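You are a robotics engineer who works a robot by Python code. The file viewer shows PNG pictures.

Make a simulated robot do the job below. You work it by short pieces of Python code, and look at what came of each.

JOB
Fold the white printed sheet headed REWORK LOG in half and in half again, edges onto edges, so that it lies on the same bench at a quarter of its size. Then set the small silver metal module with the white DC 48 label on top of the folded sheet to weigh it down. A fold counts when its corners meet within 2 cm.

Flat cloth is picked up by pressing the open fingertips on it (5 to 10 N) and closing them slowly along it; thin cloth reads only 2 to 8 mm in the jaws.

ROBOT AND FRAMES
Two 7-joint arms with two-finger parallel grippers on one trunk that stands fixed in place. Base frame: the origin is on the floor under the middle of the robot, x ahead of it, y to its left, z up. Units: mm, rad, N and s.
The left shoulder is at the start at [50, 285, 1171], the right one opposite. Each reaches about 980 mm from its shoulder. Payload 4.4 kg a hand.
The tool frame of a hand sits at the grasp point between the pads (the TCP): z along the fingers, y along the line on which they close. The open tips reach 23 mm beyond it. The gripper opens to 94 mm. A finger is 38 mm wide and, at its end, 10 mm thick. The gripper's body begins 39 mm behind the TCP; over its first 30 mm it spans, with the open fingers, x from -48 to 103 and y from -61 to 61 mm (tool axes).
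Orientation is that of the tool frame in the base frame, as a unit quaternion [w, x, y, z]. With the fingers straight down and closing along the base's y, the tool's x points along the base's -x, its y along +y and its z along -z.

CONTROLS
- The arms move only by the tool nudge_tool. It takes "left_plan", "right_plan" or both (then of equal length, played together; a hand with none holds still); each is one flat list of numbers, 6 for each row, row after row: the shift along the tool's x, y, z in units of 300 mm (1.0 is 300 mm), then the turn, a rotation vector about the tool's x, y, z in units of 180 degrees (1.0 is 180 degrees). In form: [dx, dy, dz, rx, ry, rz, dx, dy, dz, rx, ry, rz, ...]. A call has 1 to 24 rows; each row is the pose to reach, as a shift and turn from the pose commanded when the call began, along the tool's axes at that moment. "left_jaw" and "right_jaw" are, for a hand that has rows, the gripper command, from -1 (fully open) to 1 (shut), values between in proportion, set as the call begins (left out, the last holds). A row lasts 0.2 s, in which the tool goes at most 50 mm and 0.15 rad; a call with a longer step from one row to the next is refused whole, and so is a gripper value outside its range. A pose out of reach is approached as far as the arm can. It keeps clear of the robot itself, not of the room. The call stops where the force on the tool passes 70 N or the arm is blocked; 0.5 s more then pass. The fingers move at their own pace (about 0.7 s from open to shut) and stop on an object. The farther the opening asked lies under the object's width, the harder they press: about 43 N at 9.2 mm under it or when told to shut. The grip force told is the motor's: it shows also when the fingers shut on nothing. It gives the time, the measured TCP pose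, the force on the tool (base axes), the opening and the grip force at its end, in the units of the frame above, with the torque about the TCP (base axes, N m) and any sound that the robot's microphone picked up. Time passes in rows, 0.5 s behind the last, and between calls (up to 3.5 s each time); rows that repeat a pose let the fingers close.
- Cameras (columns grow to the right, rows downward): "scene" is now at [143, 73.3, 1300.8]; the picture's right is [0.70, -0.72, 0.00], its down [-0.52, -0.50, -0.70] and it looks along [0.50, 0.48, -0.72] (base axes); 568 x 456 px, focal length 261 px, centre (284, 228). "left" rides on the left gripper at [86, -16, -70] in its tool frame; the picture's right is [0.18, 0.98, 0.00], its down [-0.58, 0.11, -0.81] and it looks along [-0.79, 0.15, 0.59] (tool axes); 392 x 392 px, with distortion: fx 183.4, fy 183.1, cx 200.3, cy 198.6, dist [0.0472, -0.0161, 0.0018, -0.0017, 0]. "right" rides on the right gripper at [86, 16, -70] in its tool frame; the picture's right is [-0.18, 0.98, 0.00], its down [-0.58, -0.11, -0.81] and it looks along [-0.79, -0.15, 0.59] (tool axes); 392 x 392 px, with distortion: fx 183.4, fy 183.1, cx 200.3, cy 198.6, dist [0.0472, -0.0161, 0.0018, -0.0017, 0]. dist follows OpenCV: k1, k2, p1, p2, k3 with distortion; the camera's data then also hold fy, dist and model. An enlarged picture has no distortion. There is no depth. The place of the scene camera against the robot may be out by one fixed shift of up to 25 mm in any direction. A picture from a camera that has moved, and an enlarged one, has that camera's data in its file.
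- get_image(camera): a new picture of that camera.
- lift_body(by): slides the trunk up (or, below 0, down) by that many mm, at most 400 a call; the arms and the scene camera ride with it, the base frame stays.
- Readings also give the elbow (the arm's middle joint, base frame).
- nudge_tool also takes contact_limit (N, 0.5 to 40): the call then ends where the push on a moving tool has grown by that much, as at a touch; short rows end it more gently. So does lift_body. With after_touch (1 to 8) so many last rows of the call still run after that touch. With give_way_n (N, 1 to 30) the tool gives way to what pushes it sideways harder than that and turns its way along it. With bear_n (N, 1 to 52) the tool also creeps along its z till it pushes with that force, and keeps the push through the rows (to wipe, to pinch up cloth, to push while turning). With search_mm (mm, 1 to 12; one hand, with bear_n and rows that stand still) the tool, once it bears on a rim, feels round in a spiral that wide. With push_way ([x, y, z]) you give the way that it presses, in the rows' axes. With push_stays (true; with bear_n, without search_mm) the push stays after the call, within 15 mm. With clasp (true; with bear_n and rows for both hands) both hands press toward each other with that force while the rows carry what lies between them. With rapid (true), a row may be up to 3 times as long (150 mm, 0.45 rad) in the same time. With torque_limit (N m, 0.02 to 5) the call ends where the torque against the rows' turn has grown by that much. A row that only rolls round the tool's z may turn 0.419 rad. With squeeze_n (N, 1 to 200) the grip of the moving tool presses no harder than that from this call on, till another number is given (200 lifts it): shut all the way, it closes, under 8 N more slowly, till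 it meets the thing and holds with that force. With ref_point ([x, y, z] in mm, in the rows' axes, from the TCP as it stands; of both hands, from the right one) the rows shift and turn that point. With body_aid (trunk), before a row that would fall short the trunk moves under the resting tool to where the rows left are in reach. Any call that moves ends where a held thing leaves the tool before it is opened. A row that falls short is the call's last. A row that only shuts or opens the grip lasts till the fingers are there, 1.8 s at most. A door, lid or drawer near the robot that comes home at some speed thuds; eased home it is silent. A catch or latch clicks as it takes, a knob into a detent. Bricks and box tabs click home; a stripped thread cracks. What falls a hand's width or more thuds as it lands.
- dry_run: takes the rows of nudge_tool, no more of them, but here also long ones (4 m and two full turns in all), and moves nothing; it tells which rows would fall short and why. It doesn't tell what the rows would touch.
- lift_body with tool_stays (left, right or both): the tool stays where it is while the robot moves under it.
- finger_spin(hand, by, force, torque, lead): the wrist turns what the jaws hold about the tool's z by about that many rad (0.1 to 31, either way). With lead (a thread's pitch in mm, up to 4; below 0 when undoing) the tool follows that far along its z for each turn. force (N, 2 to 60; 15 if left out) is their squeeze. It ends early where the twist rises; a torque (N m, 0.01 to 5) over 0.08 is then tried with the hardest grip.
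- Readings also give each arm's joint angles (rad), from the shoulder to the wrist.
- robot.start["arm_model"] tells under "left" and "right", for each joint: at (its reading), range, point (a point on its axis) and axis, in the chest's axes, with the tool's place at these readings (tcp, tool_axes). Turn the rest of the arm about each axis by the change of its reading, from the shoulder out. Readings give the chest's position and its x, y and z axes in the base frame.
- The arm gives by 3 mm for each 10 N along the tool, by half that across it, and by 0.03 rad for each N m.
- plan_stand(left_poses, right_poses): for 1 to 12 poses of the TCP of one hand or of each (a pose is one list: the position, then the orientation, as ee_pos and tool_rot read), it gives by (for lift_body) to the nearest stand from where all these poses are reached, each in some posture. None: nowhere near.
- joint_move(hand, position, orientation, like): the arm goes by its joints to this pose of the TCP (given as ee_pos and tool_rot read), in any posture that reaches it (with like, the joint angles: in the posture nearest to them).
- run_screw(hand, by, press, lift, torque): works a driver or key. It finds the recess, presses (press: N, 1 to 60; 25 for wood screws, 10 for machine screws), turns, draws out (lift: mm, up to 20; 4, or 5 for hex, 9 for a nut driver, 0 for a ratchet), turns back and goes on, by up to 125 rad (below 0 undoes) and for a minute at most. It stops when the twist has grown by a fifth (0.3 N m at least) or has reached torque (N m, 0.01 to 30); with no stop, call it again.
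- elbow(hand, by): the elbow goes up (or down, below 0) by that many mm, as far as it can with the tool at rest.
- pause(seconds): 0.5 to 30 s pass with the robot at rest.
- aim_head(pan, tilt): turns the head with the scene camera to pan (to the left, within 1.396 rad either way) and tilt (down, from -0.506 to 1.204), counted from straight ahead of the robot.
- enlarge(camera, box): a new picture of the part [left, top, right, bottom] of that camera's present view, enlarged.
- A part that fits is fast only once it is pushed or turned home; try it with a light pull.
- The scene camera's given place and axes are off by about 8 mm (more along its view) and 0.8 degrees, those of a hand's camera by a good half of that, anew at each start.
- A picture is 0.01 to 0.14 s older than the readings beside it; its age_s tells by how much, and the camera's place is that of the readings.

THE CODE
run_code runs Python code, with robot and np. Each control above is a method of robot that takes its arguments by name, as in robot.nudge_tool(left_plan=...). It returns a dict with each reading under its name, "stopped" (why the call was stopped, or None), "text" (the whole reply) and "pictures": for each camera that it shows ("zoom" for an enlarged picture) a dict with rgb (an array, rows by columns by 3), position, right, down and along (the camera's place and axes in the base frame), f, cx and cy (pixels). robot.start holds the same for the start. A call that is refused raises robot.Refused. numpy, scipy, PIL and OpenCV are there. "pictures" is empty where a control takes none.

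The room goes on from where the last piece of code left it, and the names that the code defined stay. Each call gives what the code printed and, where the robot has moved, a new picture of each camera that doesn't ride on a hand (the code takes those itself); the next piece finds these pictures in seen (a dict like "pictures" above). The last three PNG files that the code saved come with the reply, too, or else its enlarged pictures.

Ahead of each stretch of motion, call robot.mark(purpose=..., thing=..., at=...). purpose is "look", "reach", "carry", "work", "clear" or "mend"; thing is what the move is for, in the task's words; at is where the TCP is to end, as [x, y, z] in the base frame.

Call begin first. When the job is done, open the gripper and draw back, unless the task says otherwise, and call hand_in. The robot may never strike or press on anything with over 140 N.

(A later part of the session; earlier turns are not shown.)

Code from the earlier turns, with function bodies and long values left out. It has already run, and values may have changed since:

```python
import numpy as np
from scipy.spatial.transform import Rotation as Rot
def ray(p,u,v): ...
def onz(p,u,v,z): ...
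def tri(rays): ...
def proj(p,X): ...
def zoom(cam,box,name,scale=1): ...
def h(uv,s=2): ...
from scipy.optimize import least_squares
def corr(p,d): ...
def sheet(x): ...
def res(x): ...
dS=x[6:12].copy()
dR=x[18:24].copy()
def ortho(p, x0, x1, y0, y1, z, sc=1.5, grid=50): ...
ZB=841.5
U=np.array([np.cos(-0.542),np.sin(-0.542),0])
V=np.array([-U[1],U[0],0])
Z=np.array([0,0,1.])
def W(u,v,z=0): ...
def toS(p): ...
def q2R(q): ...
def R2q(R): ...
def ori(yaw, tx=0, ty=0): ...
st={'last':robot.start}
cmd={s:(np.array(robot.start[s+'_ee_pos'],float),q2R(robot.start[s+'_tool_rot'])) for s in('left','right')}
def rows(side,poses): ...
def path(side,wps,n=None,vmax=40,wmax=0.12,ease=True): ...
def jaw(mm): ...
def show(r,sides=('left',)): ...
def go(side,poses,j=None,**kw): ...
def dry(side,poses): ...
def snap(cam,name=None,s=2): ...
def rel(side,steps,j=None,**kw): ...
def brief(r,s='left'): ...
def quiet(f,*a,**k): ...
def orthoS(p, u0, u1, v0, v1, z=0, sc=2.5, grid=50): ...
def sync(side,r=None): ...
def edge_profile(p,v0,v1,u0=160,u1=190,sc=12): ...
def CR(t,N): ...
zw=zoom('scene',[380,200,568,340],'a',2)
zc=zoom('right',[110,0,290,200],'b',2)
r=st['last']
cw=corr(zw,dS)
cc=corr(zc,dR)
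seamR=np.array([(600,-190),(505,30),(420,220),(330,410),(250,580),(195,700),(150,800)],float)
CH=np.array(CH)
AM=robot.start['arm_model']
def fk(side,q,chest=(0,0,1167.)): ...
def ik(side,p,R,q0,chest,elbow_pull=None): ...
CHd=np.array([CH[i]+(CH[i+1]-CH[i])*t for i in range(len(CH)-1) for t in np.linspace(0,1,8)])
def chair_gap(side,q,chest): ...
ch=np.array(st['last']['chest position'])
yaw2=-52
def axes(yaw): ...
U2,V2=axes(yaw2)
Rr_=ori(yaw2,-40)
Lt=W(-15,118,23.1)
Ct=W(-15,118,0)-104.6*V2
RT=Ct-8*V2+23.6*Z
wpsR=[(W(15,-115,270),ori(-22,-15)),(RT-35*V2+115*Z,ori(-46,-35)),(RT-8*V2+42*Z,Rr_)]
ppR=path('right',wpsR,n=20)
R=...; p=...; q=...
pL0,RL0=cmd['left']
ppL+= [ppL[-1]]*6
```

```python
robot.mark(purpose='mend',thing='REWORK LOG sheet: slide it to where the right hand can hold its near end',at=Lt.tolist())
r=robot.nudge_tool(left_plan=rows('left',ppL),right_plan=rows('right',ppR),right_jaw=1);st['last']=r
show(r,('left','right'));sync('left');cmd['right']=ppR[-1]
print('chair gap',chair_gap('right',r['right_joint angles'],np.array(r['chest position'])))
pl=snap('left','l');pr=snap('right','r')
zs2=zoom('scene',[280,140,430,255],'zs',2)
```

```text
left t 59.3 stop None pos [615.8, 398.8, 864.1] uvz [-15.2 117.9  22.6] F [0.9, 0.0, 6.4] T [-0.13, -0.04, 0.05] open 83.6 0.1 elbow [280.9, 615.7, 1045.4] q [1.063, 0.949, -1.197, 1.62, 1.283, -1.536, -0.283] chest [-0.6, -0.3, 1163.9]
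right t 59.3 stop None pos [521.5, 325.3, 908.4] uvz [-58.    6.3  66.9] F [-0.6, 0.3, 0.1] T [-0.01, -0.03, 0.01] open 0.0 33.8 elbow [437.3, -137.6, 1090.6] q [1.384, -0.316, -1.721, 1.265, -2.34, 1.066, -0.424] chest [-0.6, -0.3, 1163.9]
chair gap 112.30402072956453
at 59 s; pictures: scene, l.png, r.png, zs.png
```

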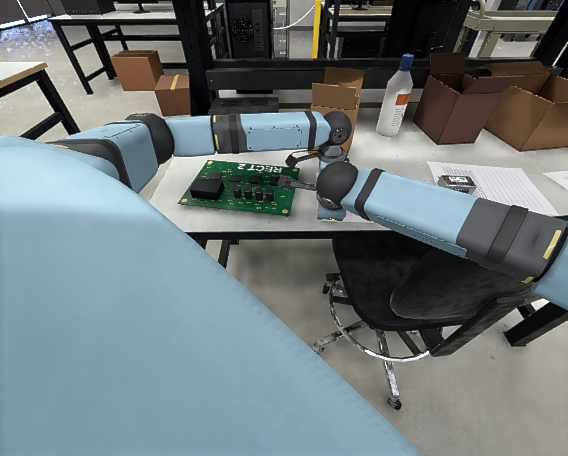

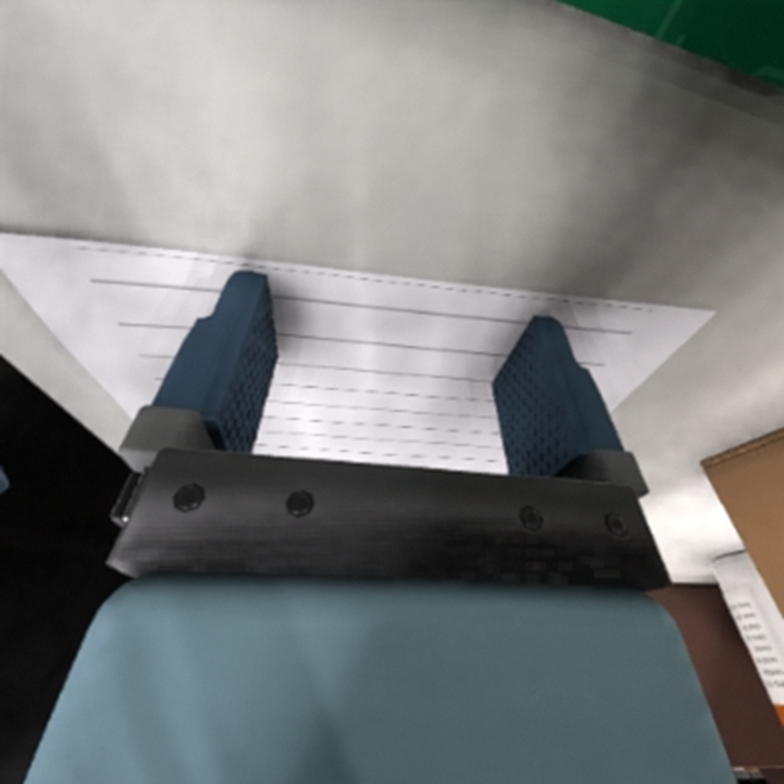

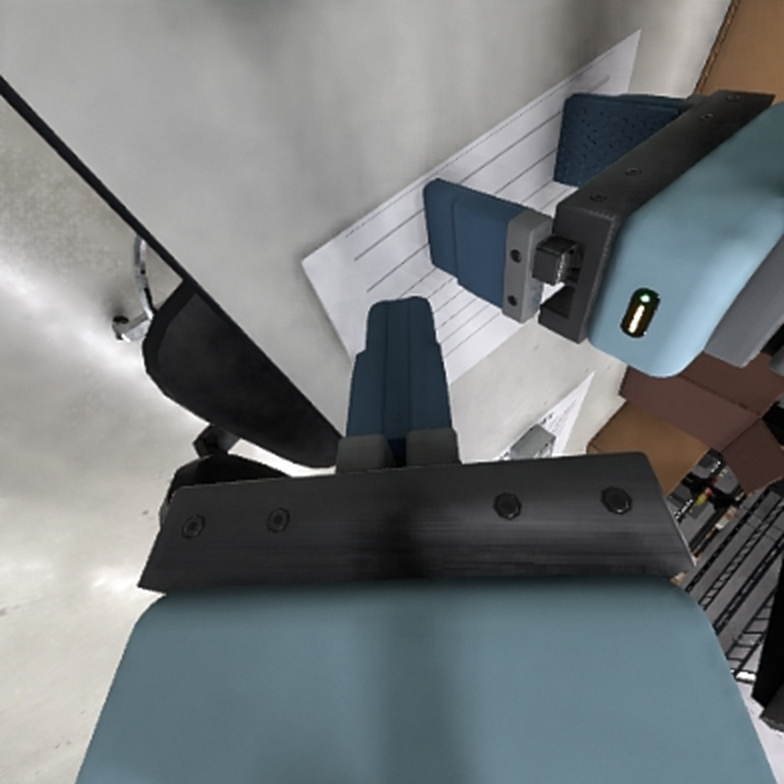

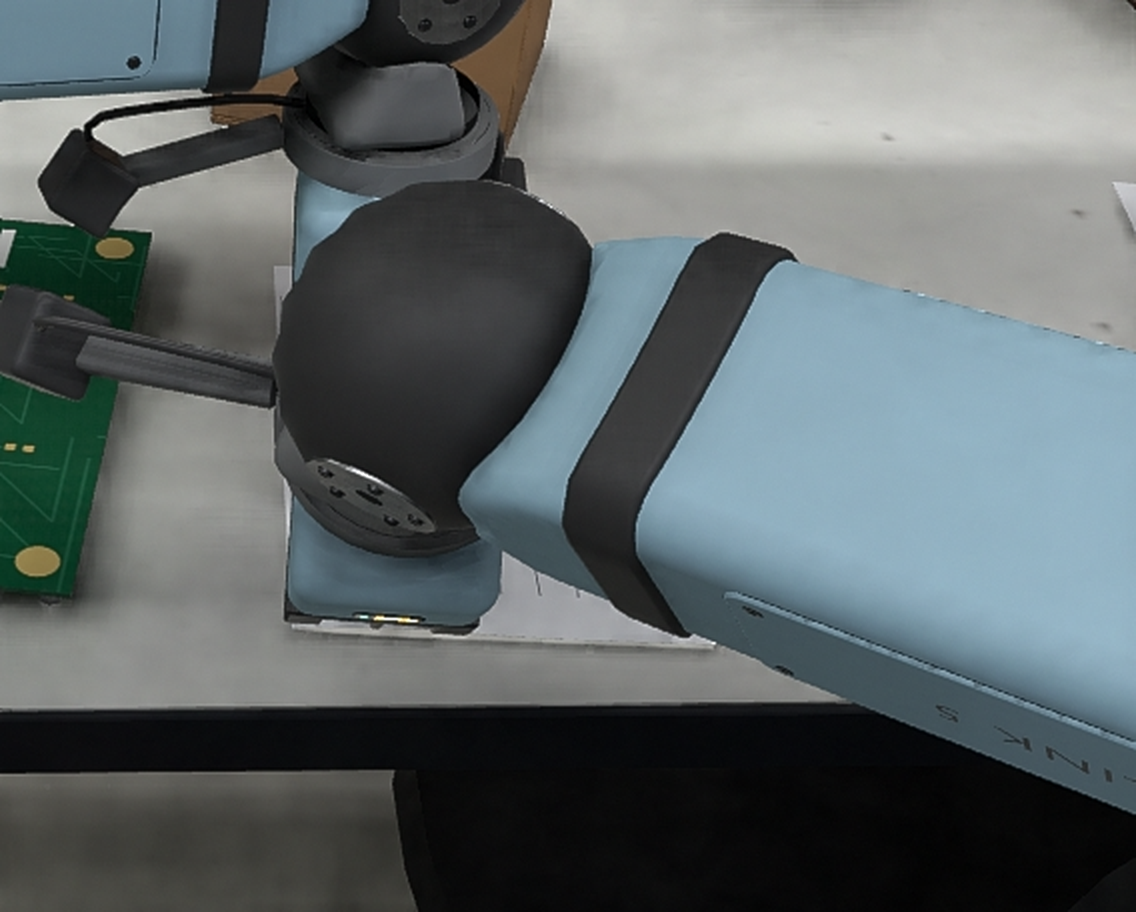

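```python
O2=np.array([*st['last']['left_ee_pos'][:2],ZB])
def to2(p): d=np.array(p)-O2;return np.array([d@U2,d@V2,d[2]])
def W2(u,v,z=0): return O2+u*U2+v*V2+z*Z
for n,uv in [('l1 near',(77,249)),('l1 far',(651,310)),('l2 near',(91,281)),('l2 far',(632,332)),('crease far',(715,311)),('crease near0',(0,232)),('tip -v',(266,274)),('tip +v',(534,317))]:
    print('L',n,to2(onz(pl,*h(uv),ZB+0.5)).round(1))
for n,uv in [('crease near',(302,262)),('crease far',(640,30)),('l2 near',(354,260)),('l2 far',(610,76)),('edge',(354,358)),('left near finger corner',(424,188))]:
    print('R',n,to2(onz(pr,*h(uv),ZB+1.5)).round(1))
cs=corr(zs2,dS)
for uv in[(291,628),(716,648),(274,267)]: print('S',to2(onz(cs,*h(uv),ZB+1)).round(1))
print(to2(RT),to2(Ct))
```

```text
L l1 near [-12.3 -90.6   0.5]
L l1 far [-23.3  75.4   0.5]
L l2 near [ -1.8 -91.8   0.5]
L l2 far [-13.8  76.1   0.5]
L crease far [-26.5  95.1   0.5]
L crease near0 [ -13.9 -107.2    0.5]
L tip -v [-14.3 -42.6   0.5]
L tip +v [-14.   40.8   0.5]
R crease near [ -11.2 -114.1    1.5]
R crease far [-22.9  92.2   1.5]
R l2 near [ -0.7 -93.4   1.5]
R l2 far [-10.6  73.4   1.5]
R edge [  45.3 -110.     1.5]
R left near finger corner [-11.5 -52.6   1.5]
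S [ -12.3 -107.     1. ]
S [ 125.2 -101.     1. ]
S [-23.2 103.2   1. ]
[   0.11518321 -112.41059839   23.6       ] [   0.11518321 -104.41059839    0.        ]
at 59 s; pictures: none, as the robot has not moved
```

```python
yaw3=-48.4;U3,V3=axes(yaw3);O3=W2(4.5,-7.5)
def to3(p): d=np.array(p)-O3;return np.array([d@U3,d@V3,d[2]])
def W3(u,v,z=0): return O3+u*U3+v*V3+z*Z
def brief(r,s='left'):
    T=np.array(r[s+'_torque']);F=np.array(r.get(s+'_mean force',r[s+'_force']))
    print('>>',s,'uvz',to3(r[s+'_ee_pos']).round(1),'F',np.round([F@U3,F@V3,F[2]],2),'T',np.round([T@U3,T@V3,T[2]],3),'open',r[s+'_opening'],r[s+'_finger_force'],'stop',r['stopped'])
Rr_=ori(yaw3,-40);RT=W3(0,-104,23.6)
robot.mark(purpose='work',thing='REWORK LOG sheet: hold its near end down',at=RT.tolist())
r=quiet(go,'right',path('right',[(RT+5*Z,Rr_)],n=5))
down=Rr_.inv().apply([0,0,-1]).tolist()
r=quiet(go,'right',[(RT+2*Z,Rr_)]+[(RT,Rr_)]*3,bear_n=7,push_way=down,push_stays=True)
brief(r,'left');print('chair gap',chair_gap('right',r['right_joint angles'],np.array(r['chest position'])))
pl=snap('left','l');pr=snap('right','r')
```

```text
>> right uvz [ 1.000e-01 -1.033e+02  3.010e+01] F [-0.1  -0.71  0.3 ] T [ 0.    0.   -0.02] open 0.0 33.1 stop None
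>> right uvz [  -0.  -103.7   23.3] F [0.45 0.97 9.32] T [ 0.032 -0.069 -0.01 ] open 0.0 32.9 stop None
>> left uvz [-4.1  7.7 22.6] F [0.6  1.29 4.91] T [-0.025 -0.058  0.03 ] open 83.6 0.1 stop None
chair gap 86.89194038965792
at 62 s; pictures: scene, l.png, r.png
```

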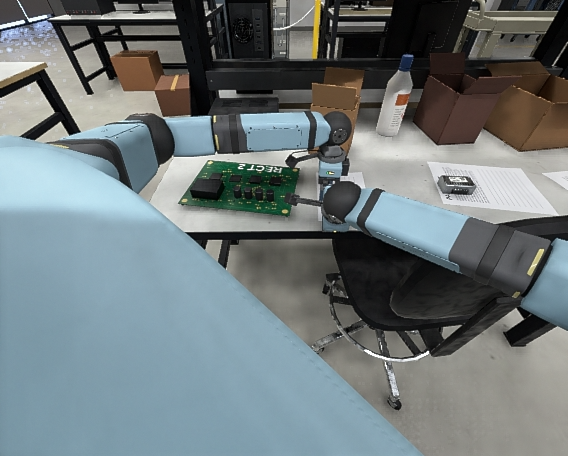

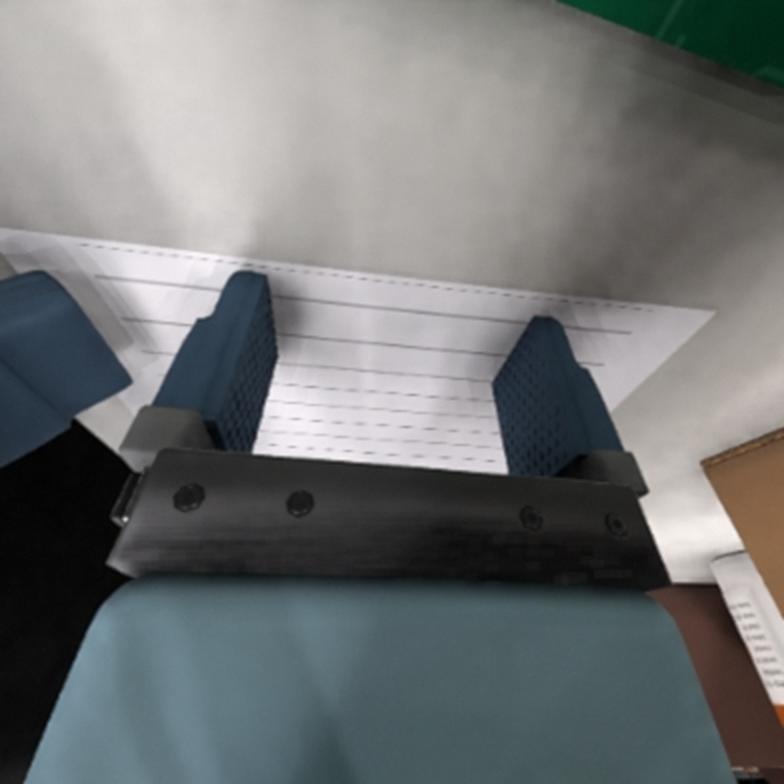

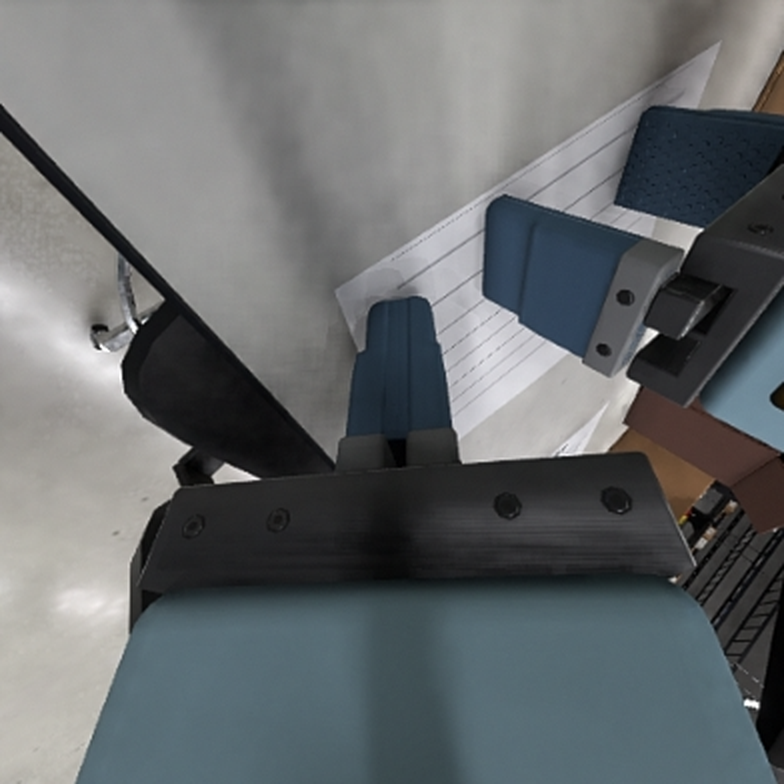

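```python
R3=ori(yaw3);R3t=Rot.from_rotvec(np.radians(-4)*U3)*R3
robot.mark(purpose='work',thing='REWORK LOG sheet: push up the second fold',at=W3(0,-10,26.6).tolist())
off=3.0
r=quiet(go,'left',[(W3(-4,7.8,25+off),R3),(W3(-1,12,29+off),R3t),(W3(0,13,29+off),R3t),(W3(0,13,27+off),R3t)],-1)
r=quiet(rel,'left',[(Z*0,Z*0)]*2,bear_n=9)
pl=snap('left','l0')
r=quiet(rel,'left',[(-V3*s,Z*0) for s in (2,5,9,13,17,20,22)],bear_n=9)
brief(r,'right')
pl=snap('left','l');pr=snap('right','r')
```

```text
>> left uvz [-1.4 13.  29.6] F [-1.18 -0.42  0.  ] T [-0.022  0.006 -0.02 ] open 94.1 0.1 stop None
>> left uvz [-1.3 12.5 24.5] F [-1.18  0.13  5.61] T [ 0.443 -0.059  0.06 ] open 94.0 0.0 stop None
>> left uvz [-1.  -8.3 25. ] F [1.07 2.26 7.2 ] T [ 0.501 -0.084 -0.02 ] open 94.1 0.1 stop None
>> right uvz [-1.000e-01 -1.041e+02  2.330e+01] F [-0.61 -0.53  6.4 ] T [ 0.009 -0.035  0.02 ] open 0.0 33.2 stop None
at 66 s; pictures: scene, l0.png, l.png, r.png
```

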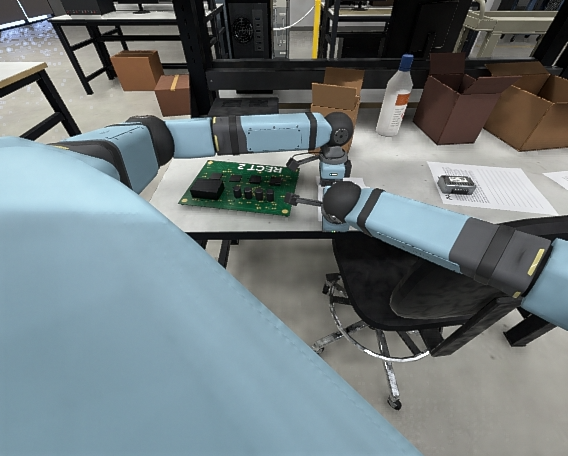

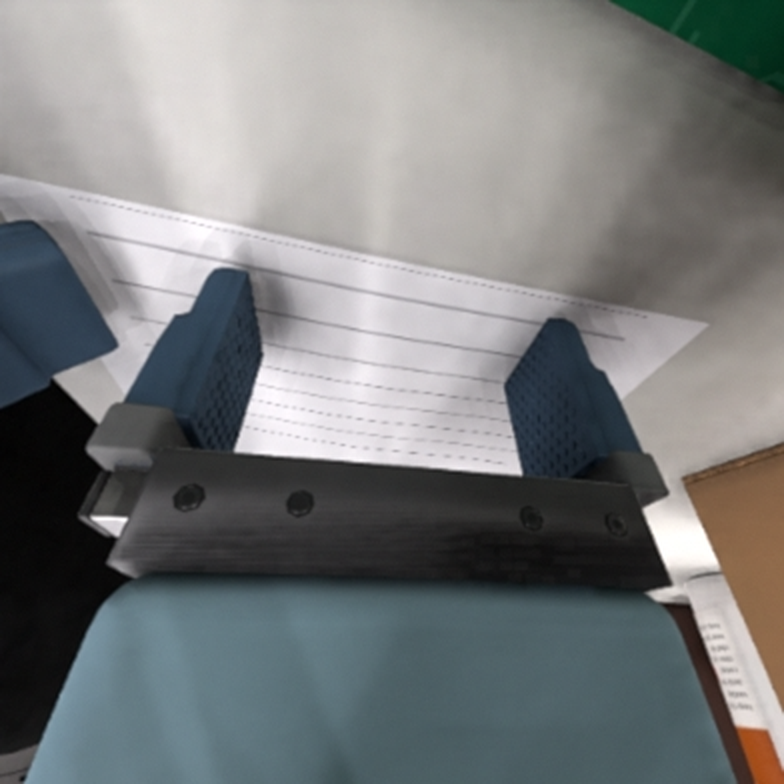

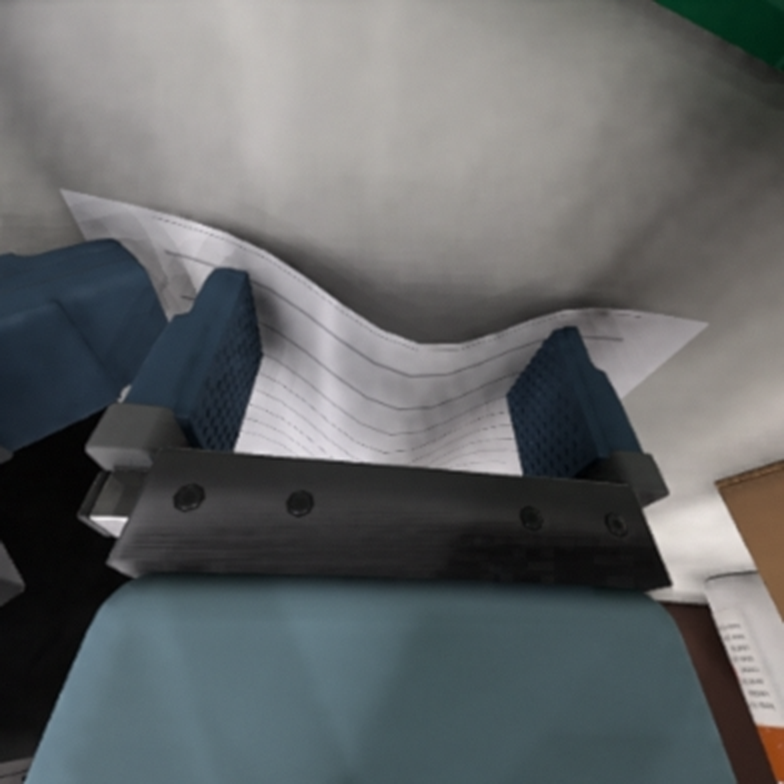

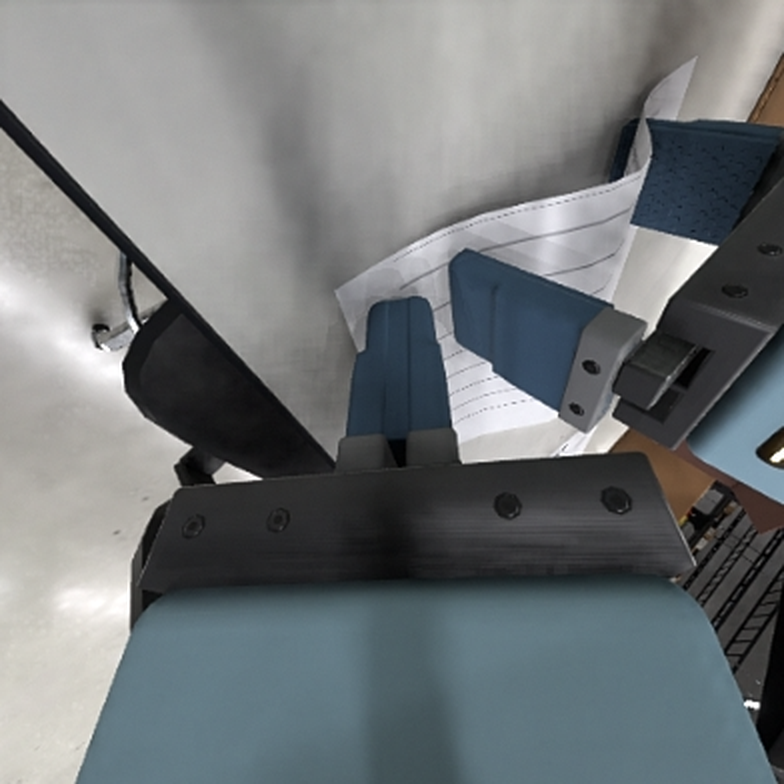

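```python
r=quiet(rel,'left',[(-V3*0.6-Z*1.6,U3*2),(-V3*1.2-Z*3.2,U3*4),(-V3*1.2-Z*3.2,U3*4)],bear_n=8)
pl=snap('left','l0')
if abs(np.array(r['left_torque'])@U3)<0.25:
    robot.mark(purpose='clear',thing='REWORK LOG sheet, near end',at=W3(0,-160,95).tolist())
    sync('right',r)
    r=quiet(go,'right',path('right',[(W3(0,-108,42),Rr_),(W3(0,-160,95),Rr_)],vmax=25))
    brief(r,'left')
pl=snap('left','l');pr=snap('right','r')
```

```text
>> left uvz [ -0.5 -11.   23.4] F [-0.19  2.04  5.6 ] T [-0.167 -0.052  0.03 ] open 94.0 0.0 stop None
>> right uvz [   2.2 -156.5   92.2] F [ 0.18 -0.7   0.4 ] T [0.02  0.022 0.01 ] open 0.0 33.4 stop None
>> left uvz [ -0.5 -10.9  23.4] F [-1.33 -0.29  6.4 ] T [-0.002 -0.078  0.02 ] open 94.1 0.0 stop None
at 69 s; pictures: scene, l0.png, l.png, r.png
```

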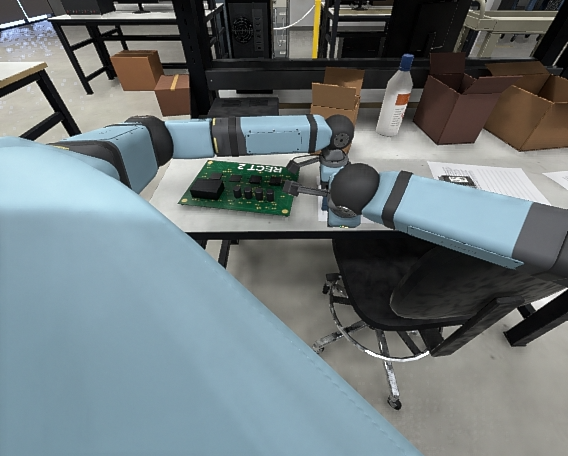

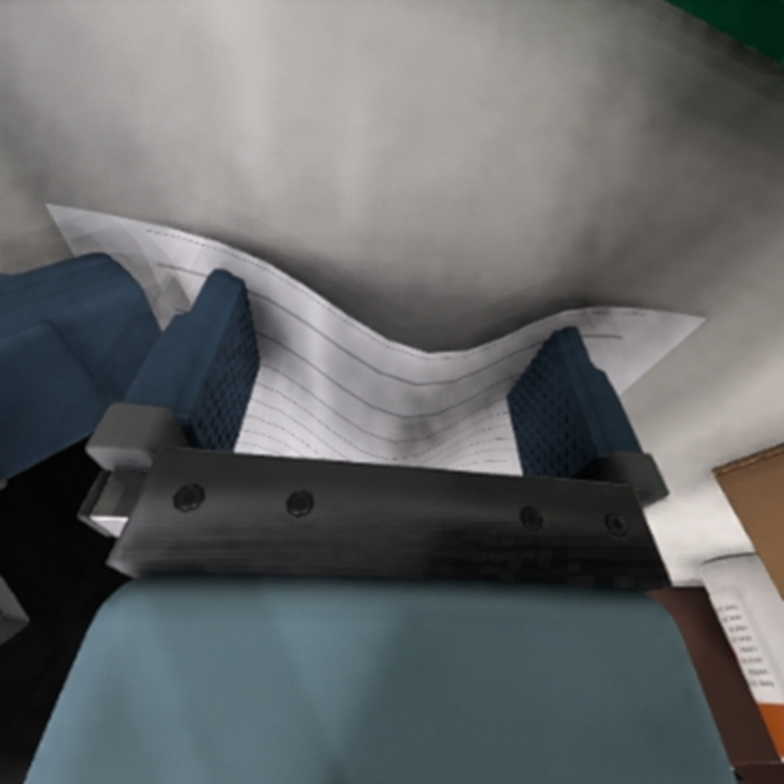

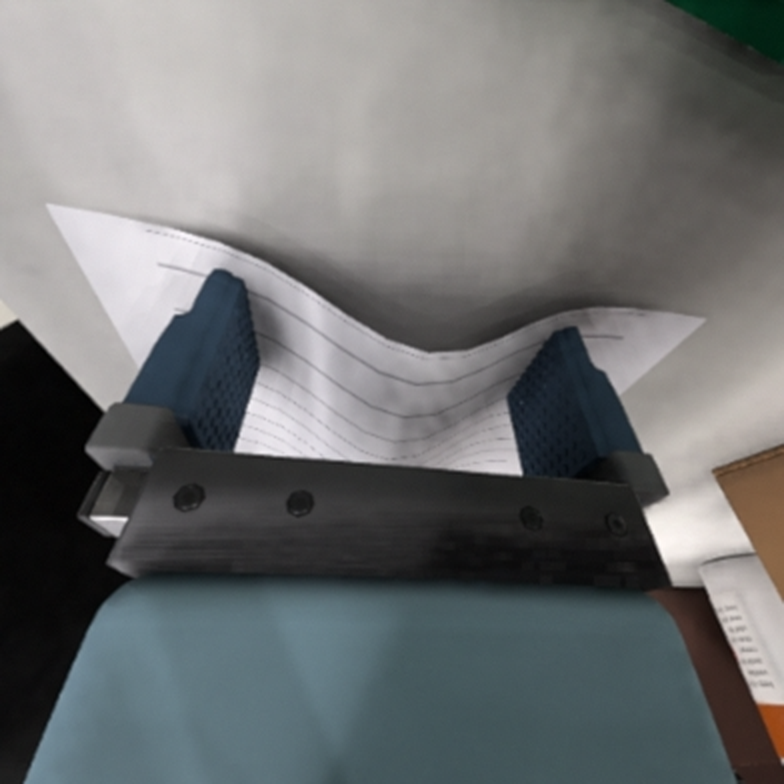

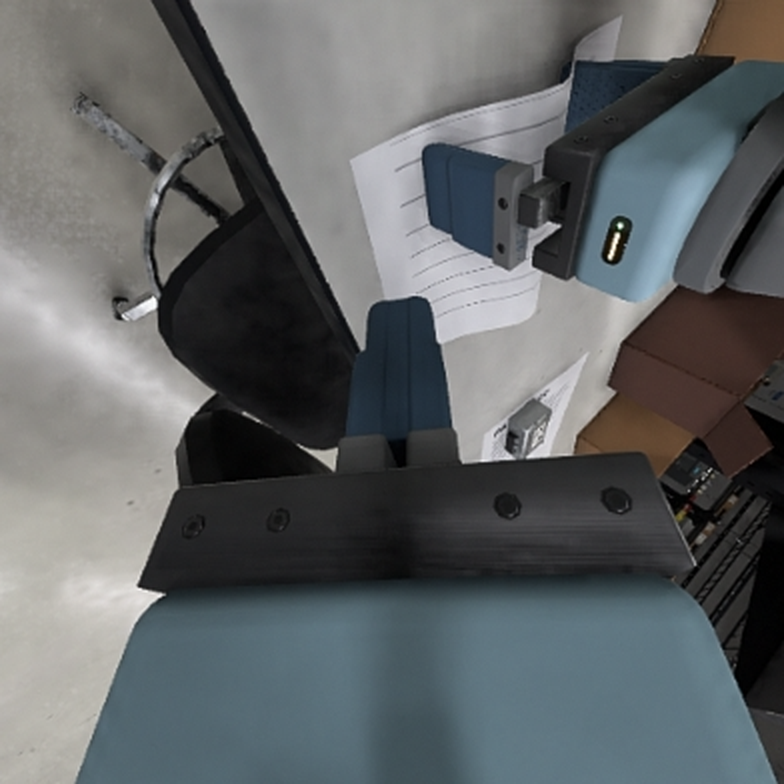

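```python
robot.mark(purpose='work',thing='REWORK LOG sheet: pinch the second fold',at=W3(0,-11,36).tolist())
r=quiet(rel,'left',[(Z*0,Z*0)]*8,jaw(26),bear_n=6,squeeze_n=20)
pl=snap('left','l');pr=snap('right','r')
```

```text
>> left uvz [ -0.6 -10.8  23.7] F [-0.82 -0.47  6.37] T [-0.032 -0.066 -0.04 ] open 26.2 2.1 stop None
at 75 s; pictures: scene, l.png, r.png
```

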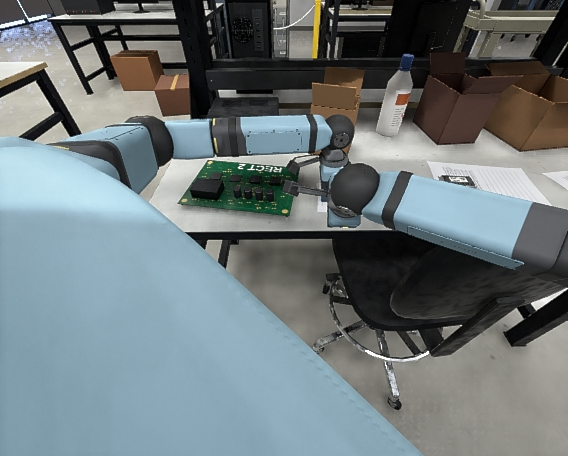

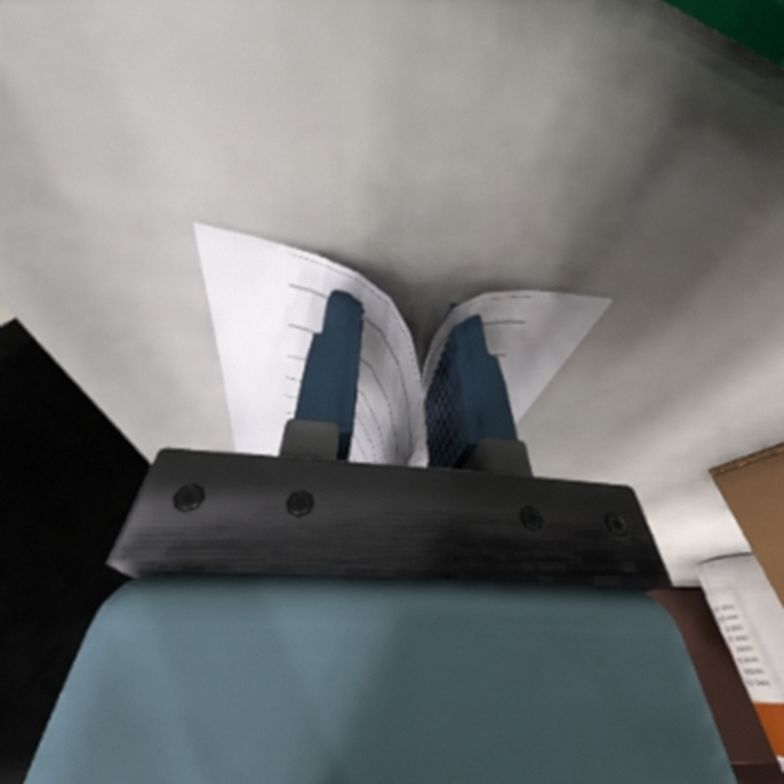

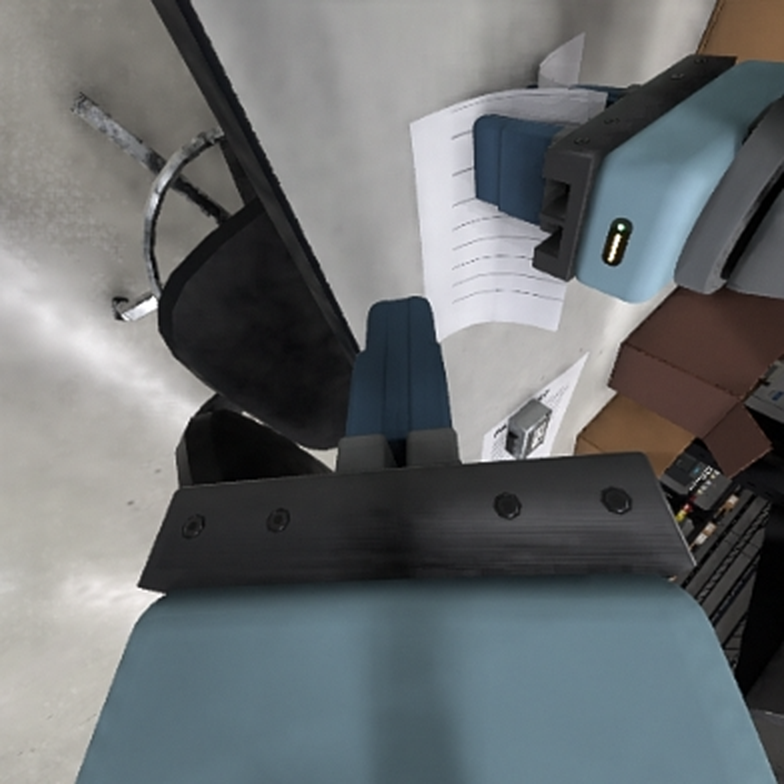

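```python
r=quiet(rel,'left',[(Z*4,Z*0),(Z*8,Z*0),(Z*12,Z*0),(Z*15,Z*0),(Z*16,Z*0),(Z*16,Z*0),(Z*16,Z*0)],1,squeeze_n=20)
sync('left')
pl=snap('left','l0')
if 1<r['left_opening']<8:
    robot.mark(purpose='work',thing='REWORK LOG sheet: second fold, lift the crease',at=W3(0,-8,108).tolist())
    r=quiet(go,'left',path('left',[(W3(0,-8,108),R3)],vmax=16))
pl=snap('left','l');pr=snap('right','r')
```

```text
>> left uvz [ -1.2 -11.9  36.1] F [-0.02 -0.25  1.26] T [-0.009 -0.086  0.01 ] open 3.2 33.6 stop None
>> left uvz [ -0.4  -6.2 107.5] F [-0.5   1.25 -0.7 ] T [ 0.001 -0.014  0.02 ] open 3.2 22.3 stop None
at 78 s; pictures: scene, l0.png, l.png, r.png
```

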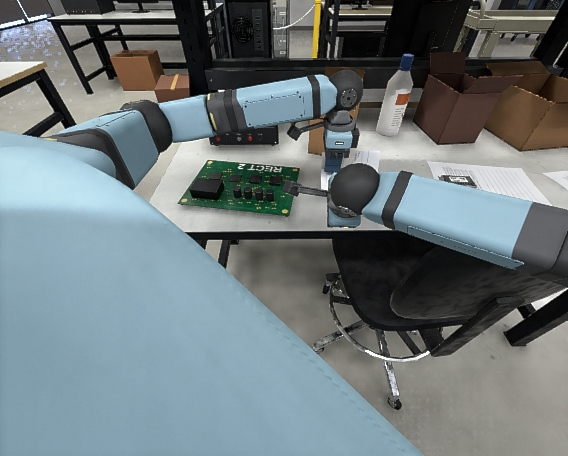

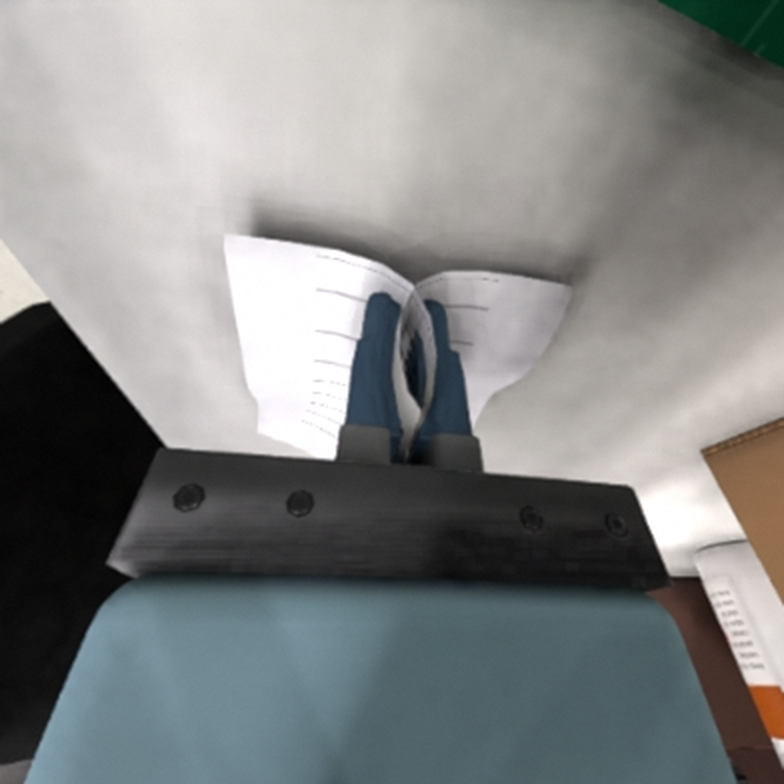

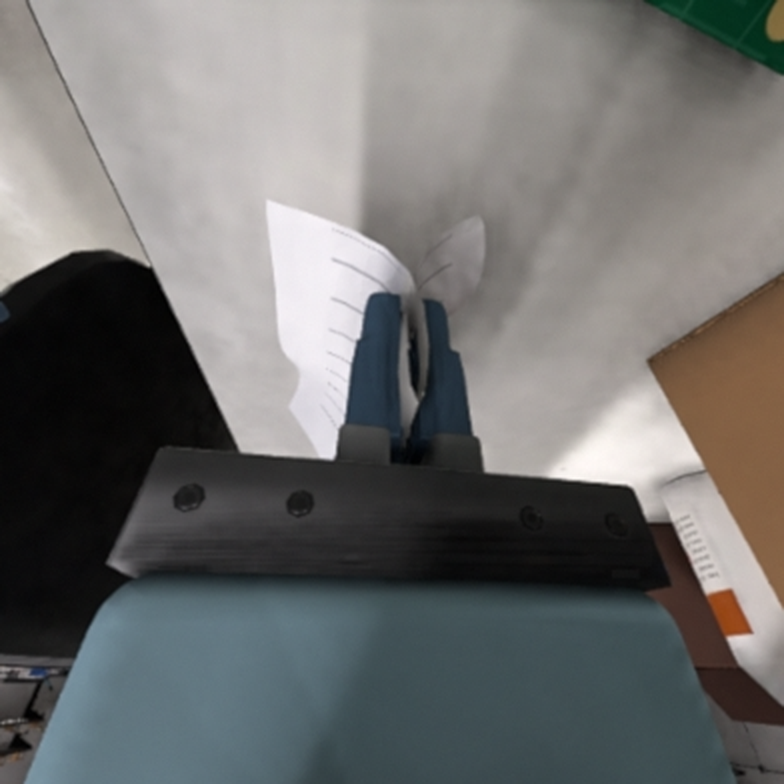

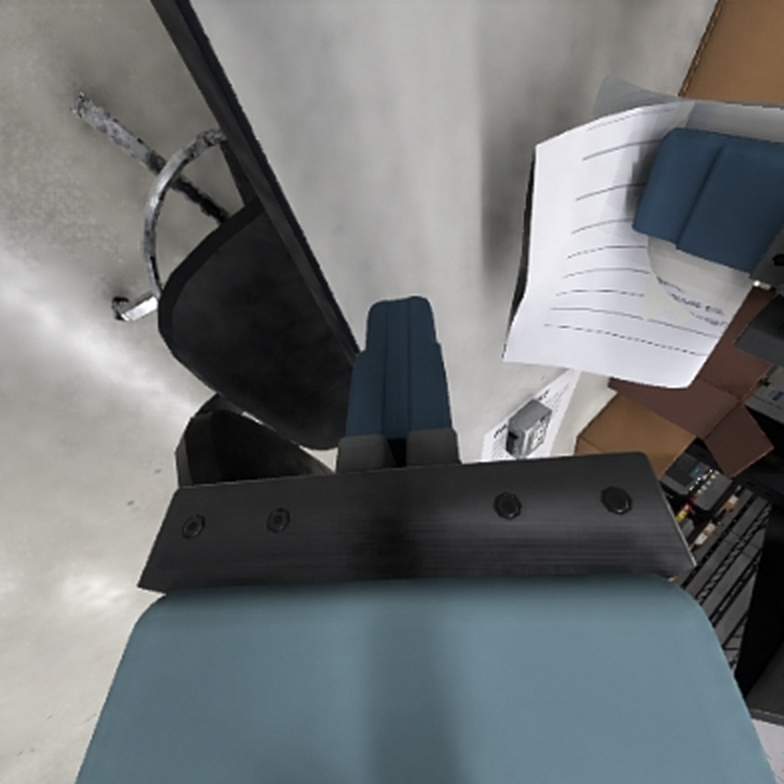

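```python
zl=zoom('left',[110,80,270,240],'zl',2)
zr=zoom('right',[222,30,392,200],'zr',2)
zs2=zoom('scene',[315,130,405,200],'zs',2)
```

```text
at 78 s; pictures: zl.png, zr.png, zs.png
```

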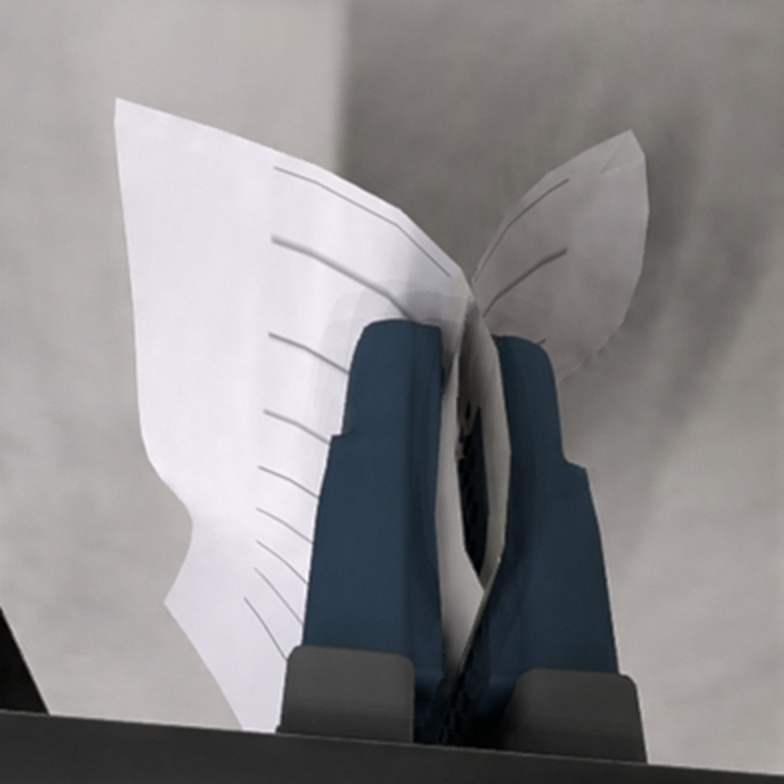

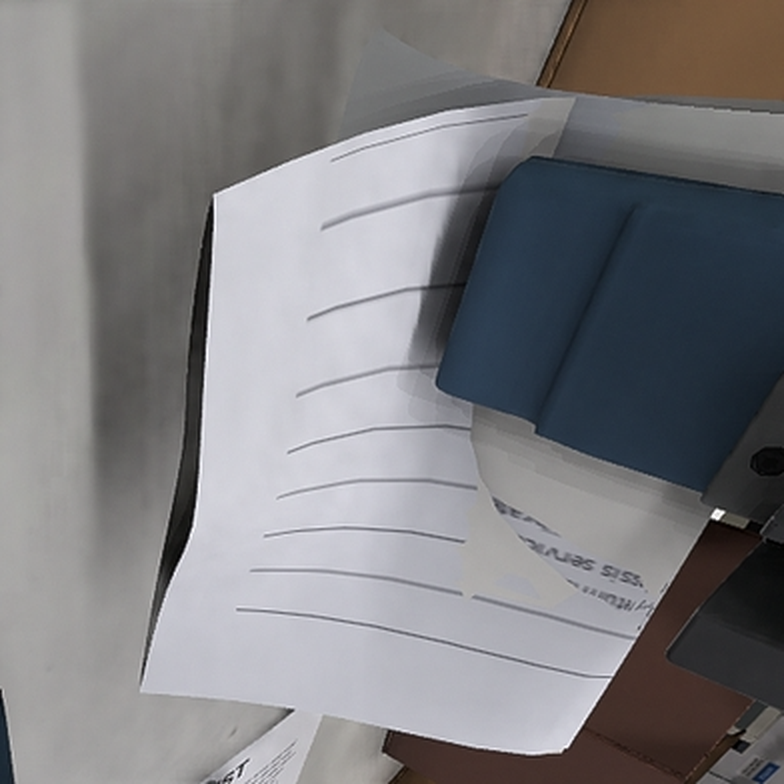

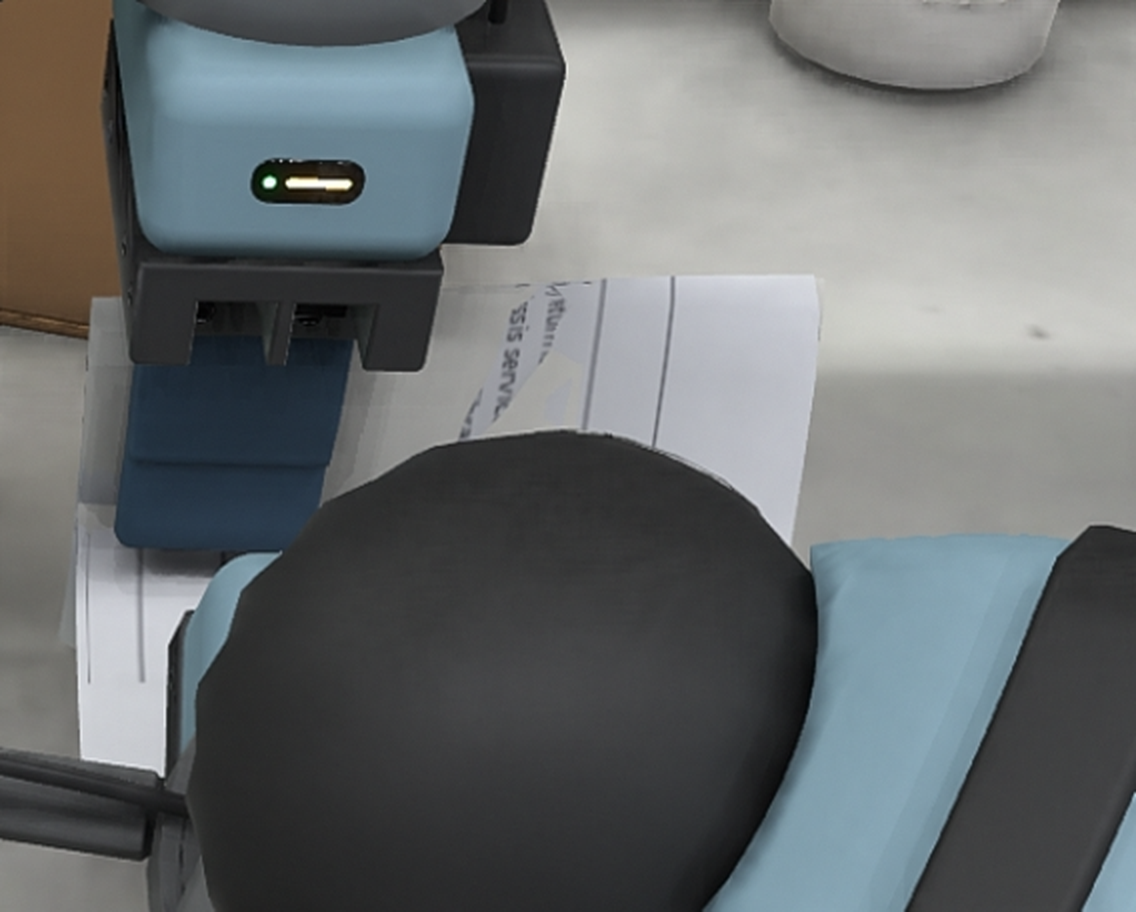

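```python
for n,a,b in [('near crease corner',(116,98),(215,194)),('far crease corner',(630,130),(380,28)),('D',(164,601),(141,690)),('l1',(274,167),(331,160)),('l5',(259,466),(287,453)),('l9',(245,598),(237,608))]:
    X,e=tri([ray(zl,*h(a)),ray(zr,*h(b))]);print(n,to3(X).round(1),e)
cs=corr(zs2,dS)
X,e=tri([ray(cs,*h((815,276))),ray(zr,*h((566,750)))]);print('ridge open end',to3(X).round(1),e)
```

```text
near crease corner [-18.1 -54.2  55.4] [1.1, 1.1]
far crease corner [-17.3  19.8  36.9] [1.3, 1.3]
D [110.1 -56.6  47.6] [0.7, 0.7]
l1 [-16.2 -32.8  62.4] [1.1, 1.1]
l5 [ 39.3 -33.2  64.6] [1.0, 1.0]
l9 [ 86.4 -35.5  60.6] [0.6, 0.6]
ridge open end [112.1  -2.3 138.6] [2.1, 2.1]
at 78 s; pictures: none, as the robot has not moved
```

```python
def R3l(t): return Rot.from_rotvec(np.radians(-t)*U3)*R3
wp=[(W3(0,-18,102),R3l(35)),(W3(0,-28,70),R3l(68)),(W3(0,-22,46),R3l(64))]
pp=path('left',wp,vmax=14,wmax=0.1)
dry('left',pp+[(W3(0,-12,28),R3l(52))])
q=np.array(st['last']['left_joint angles']);ch=np.array(st['last']['chest position'])
for p,R in pp[2::3]+[pp[-1],(W3(0,-12,28),R3l(52))]:
    q=ik('left',p,R,q,ch);pts,t,_=fk('left',q,ch);print(to3(p).round(),'elbow',to3(pts[3]).round(),'wrist',to3(pts[5]).round(),q.round(2))
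```

```text
every row is in reach
[  0. -11. 107.] elbow [-381.  -94.  219.] wrist [ -0.  21. 266.] [ 1.13  0.94 -1.08  1.62  1.52 -1.75 -0.21]
[  0. -16. 104.] elbow [-368.  -94.  208.] wrist [ -0.  58. 249.] [ 1.1   0.91 -1.05  1.5   1.73 -1.83 -0.26]
[  0. -20.  99.] elbow [-354.  -97.  193.] wrist [ -0.  88. 219.] [ 1.06  0.86 -1.02  1.38  1.93 -1.92 -0.28]
[  0. -26.  84.] elbow [-340. -102.  173.] wrist [ -0. 110. 172.] [ 1.01  0.81 -1.    1.26  2.12 -2.01 -0.28]
[  0. -26.  61.] elbow [-330.  -99.  178.] wrist [ -0. 122. 126.] [ 1.05  0.8  -1.15  1.16  2.28 -2.01 -0.35]
[  0. -22.  46.] elbow [-328.  -99.  176.] wrist [ -0. 124. 117.] [ 1.05  0.79 -1.16  1.14  2.23 -1.99 -0.39]
[  0. -12.  28.] elbow [-335.  -97.  184.] wrist [ -0. 116. 128.] [ 1.07  0.81 -1.19  1.19  2.06 -1.89 -0.44]
at 78 s; pictures: scene
```

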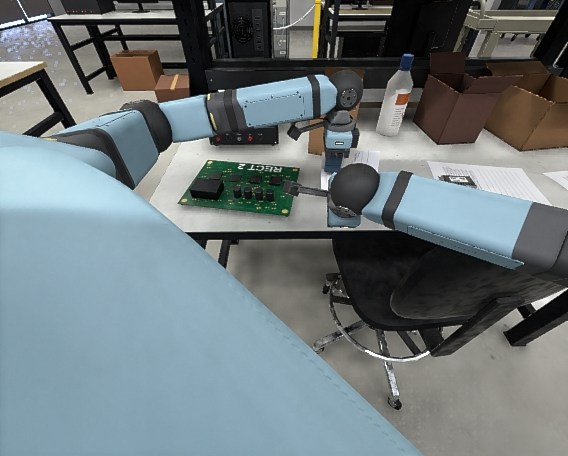

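```python
yaw4=-36;U4,V4=axes(yaw4);O4=W3(2,0)
def to4(p): d=np.array(p)-O4;return np.array([d@U4,d@V4,d[2]])
def W4(u,v,z=0): return O4+u*U4+v*V4+z*Z
def R4l(t,yaw=yaw4): return Rot.from_rotvec(np.radians(-t)*axes(yaw)[0])*ori(yaw)
def brief(r,s='left'):
    T=np.array(r[s+'_torque']);F=np.array(r.get(s+'_mean force',r[s+'_force']))
    print('>>',s,'uvz',to4(r[s+'_ee_pos']).round(1),'F',np.round([F@U4,F@V4,F[2]],2),'T',np.round([T@U4,T@V4,T[2]],3),'open',r[s+'_opening'],r[s+'_finger_force'],'stop',r['stopped'],'elbow z',r[s+'_elbow'][2])
wp=[(W4(0,-20,100),R4l(35,-41)),(W4(0,-32,74),R4l(63)),(W4(0,-22,48),R4l(61))]
pp=path('left',wp,vmax=14,wmax=0.1)
q=np.array(st['last']['left_joint angles'])
for p,R in pp[2::3]+[pp[-1]]:
    q=ik('left',p,R,q,ch)
    print(q.round(2))
robot.mark(purpose='work',thing='REWORK LOG sheet: lay the second fold flat',at=W4(0,-12,28).tolist())
r=quiet(go,'left',pp)
pl=snap('left','l');pr=snap('right','r')
```

```text
[ 1.12  0.94 -1.08  1.63  1.51 -1.73 -0.17]
[ 1.09  0.91 -1.04  1.52  1.72 -1.78 -0.17]
[ 1.04  0.88 -1.    1.42  1.92 -1.82 -0.16]
[ 0.97  0.86 -0.95  1.33  2.11 -1.84 -0.15]
[ 0.93  0.83 -0.94  1.26  2.19 -1.85 -0.18]
[ 0.92  0.82 -0.95  1.22  2.16 -1.85 -0.21]
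>> left uvz [  2.  -22.   46.6] F [0.24 0.18 0.1 ] T [-0.001  0.036 -0.02 ] open 3.1 22.2 stop None elbow z 998.1
at 83 s; pictures: scene, l.png, r.png
```

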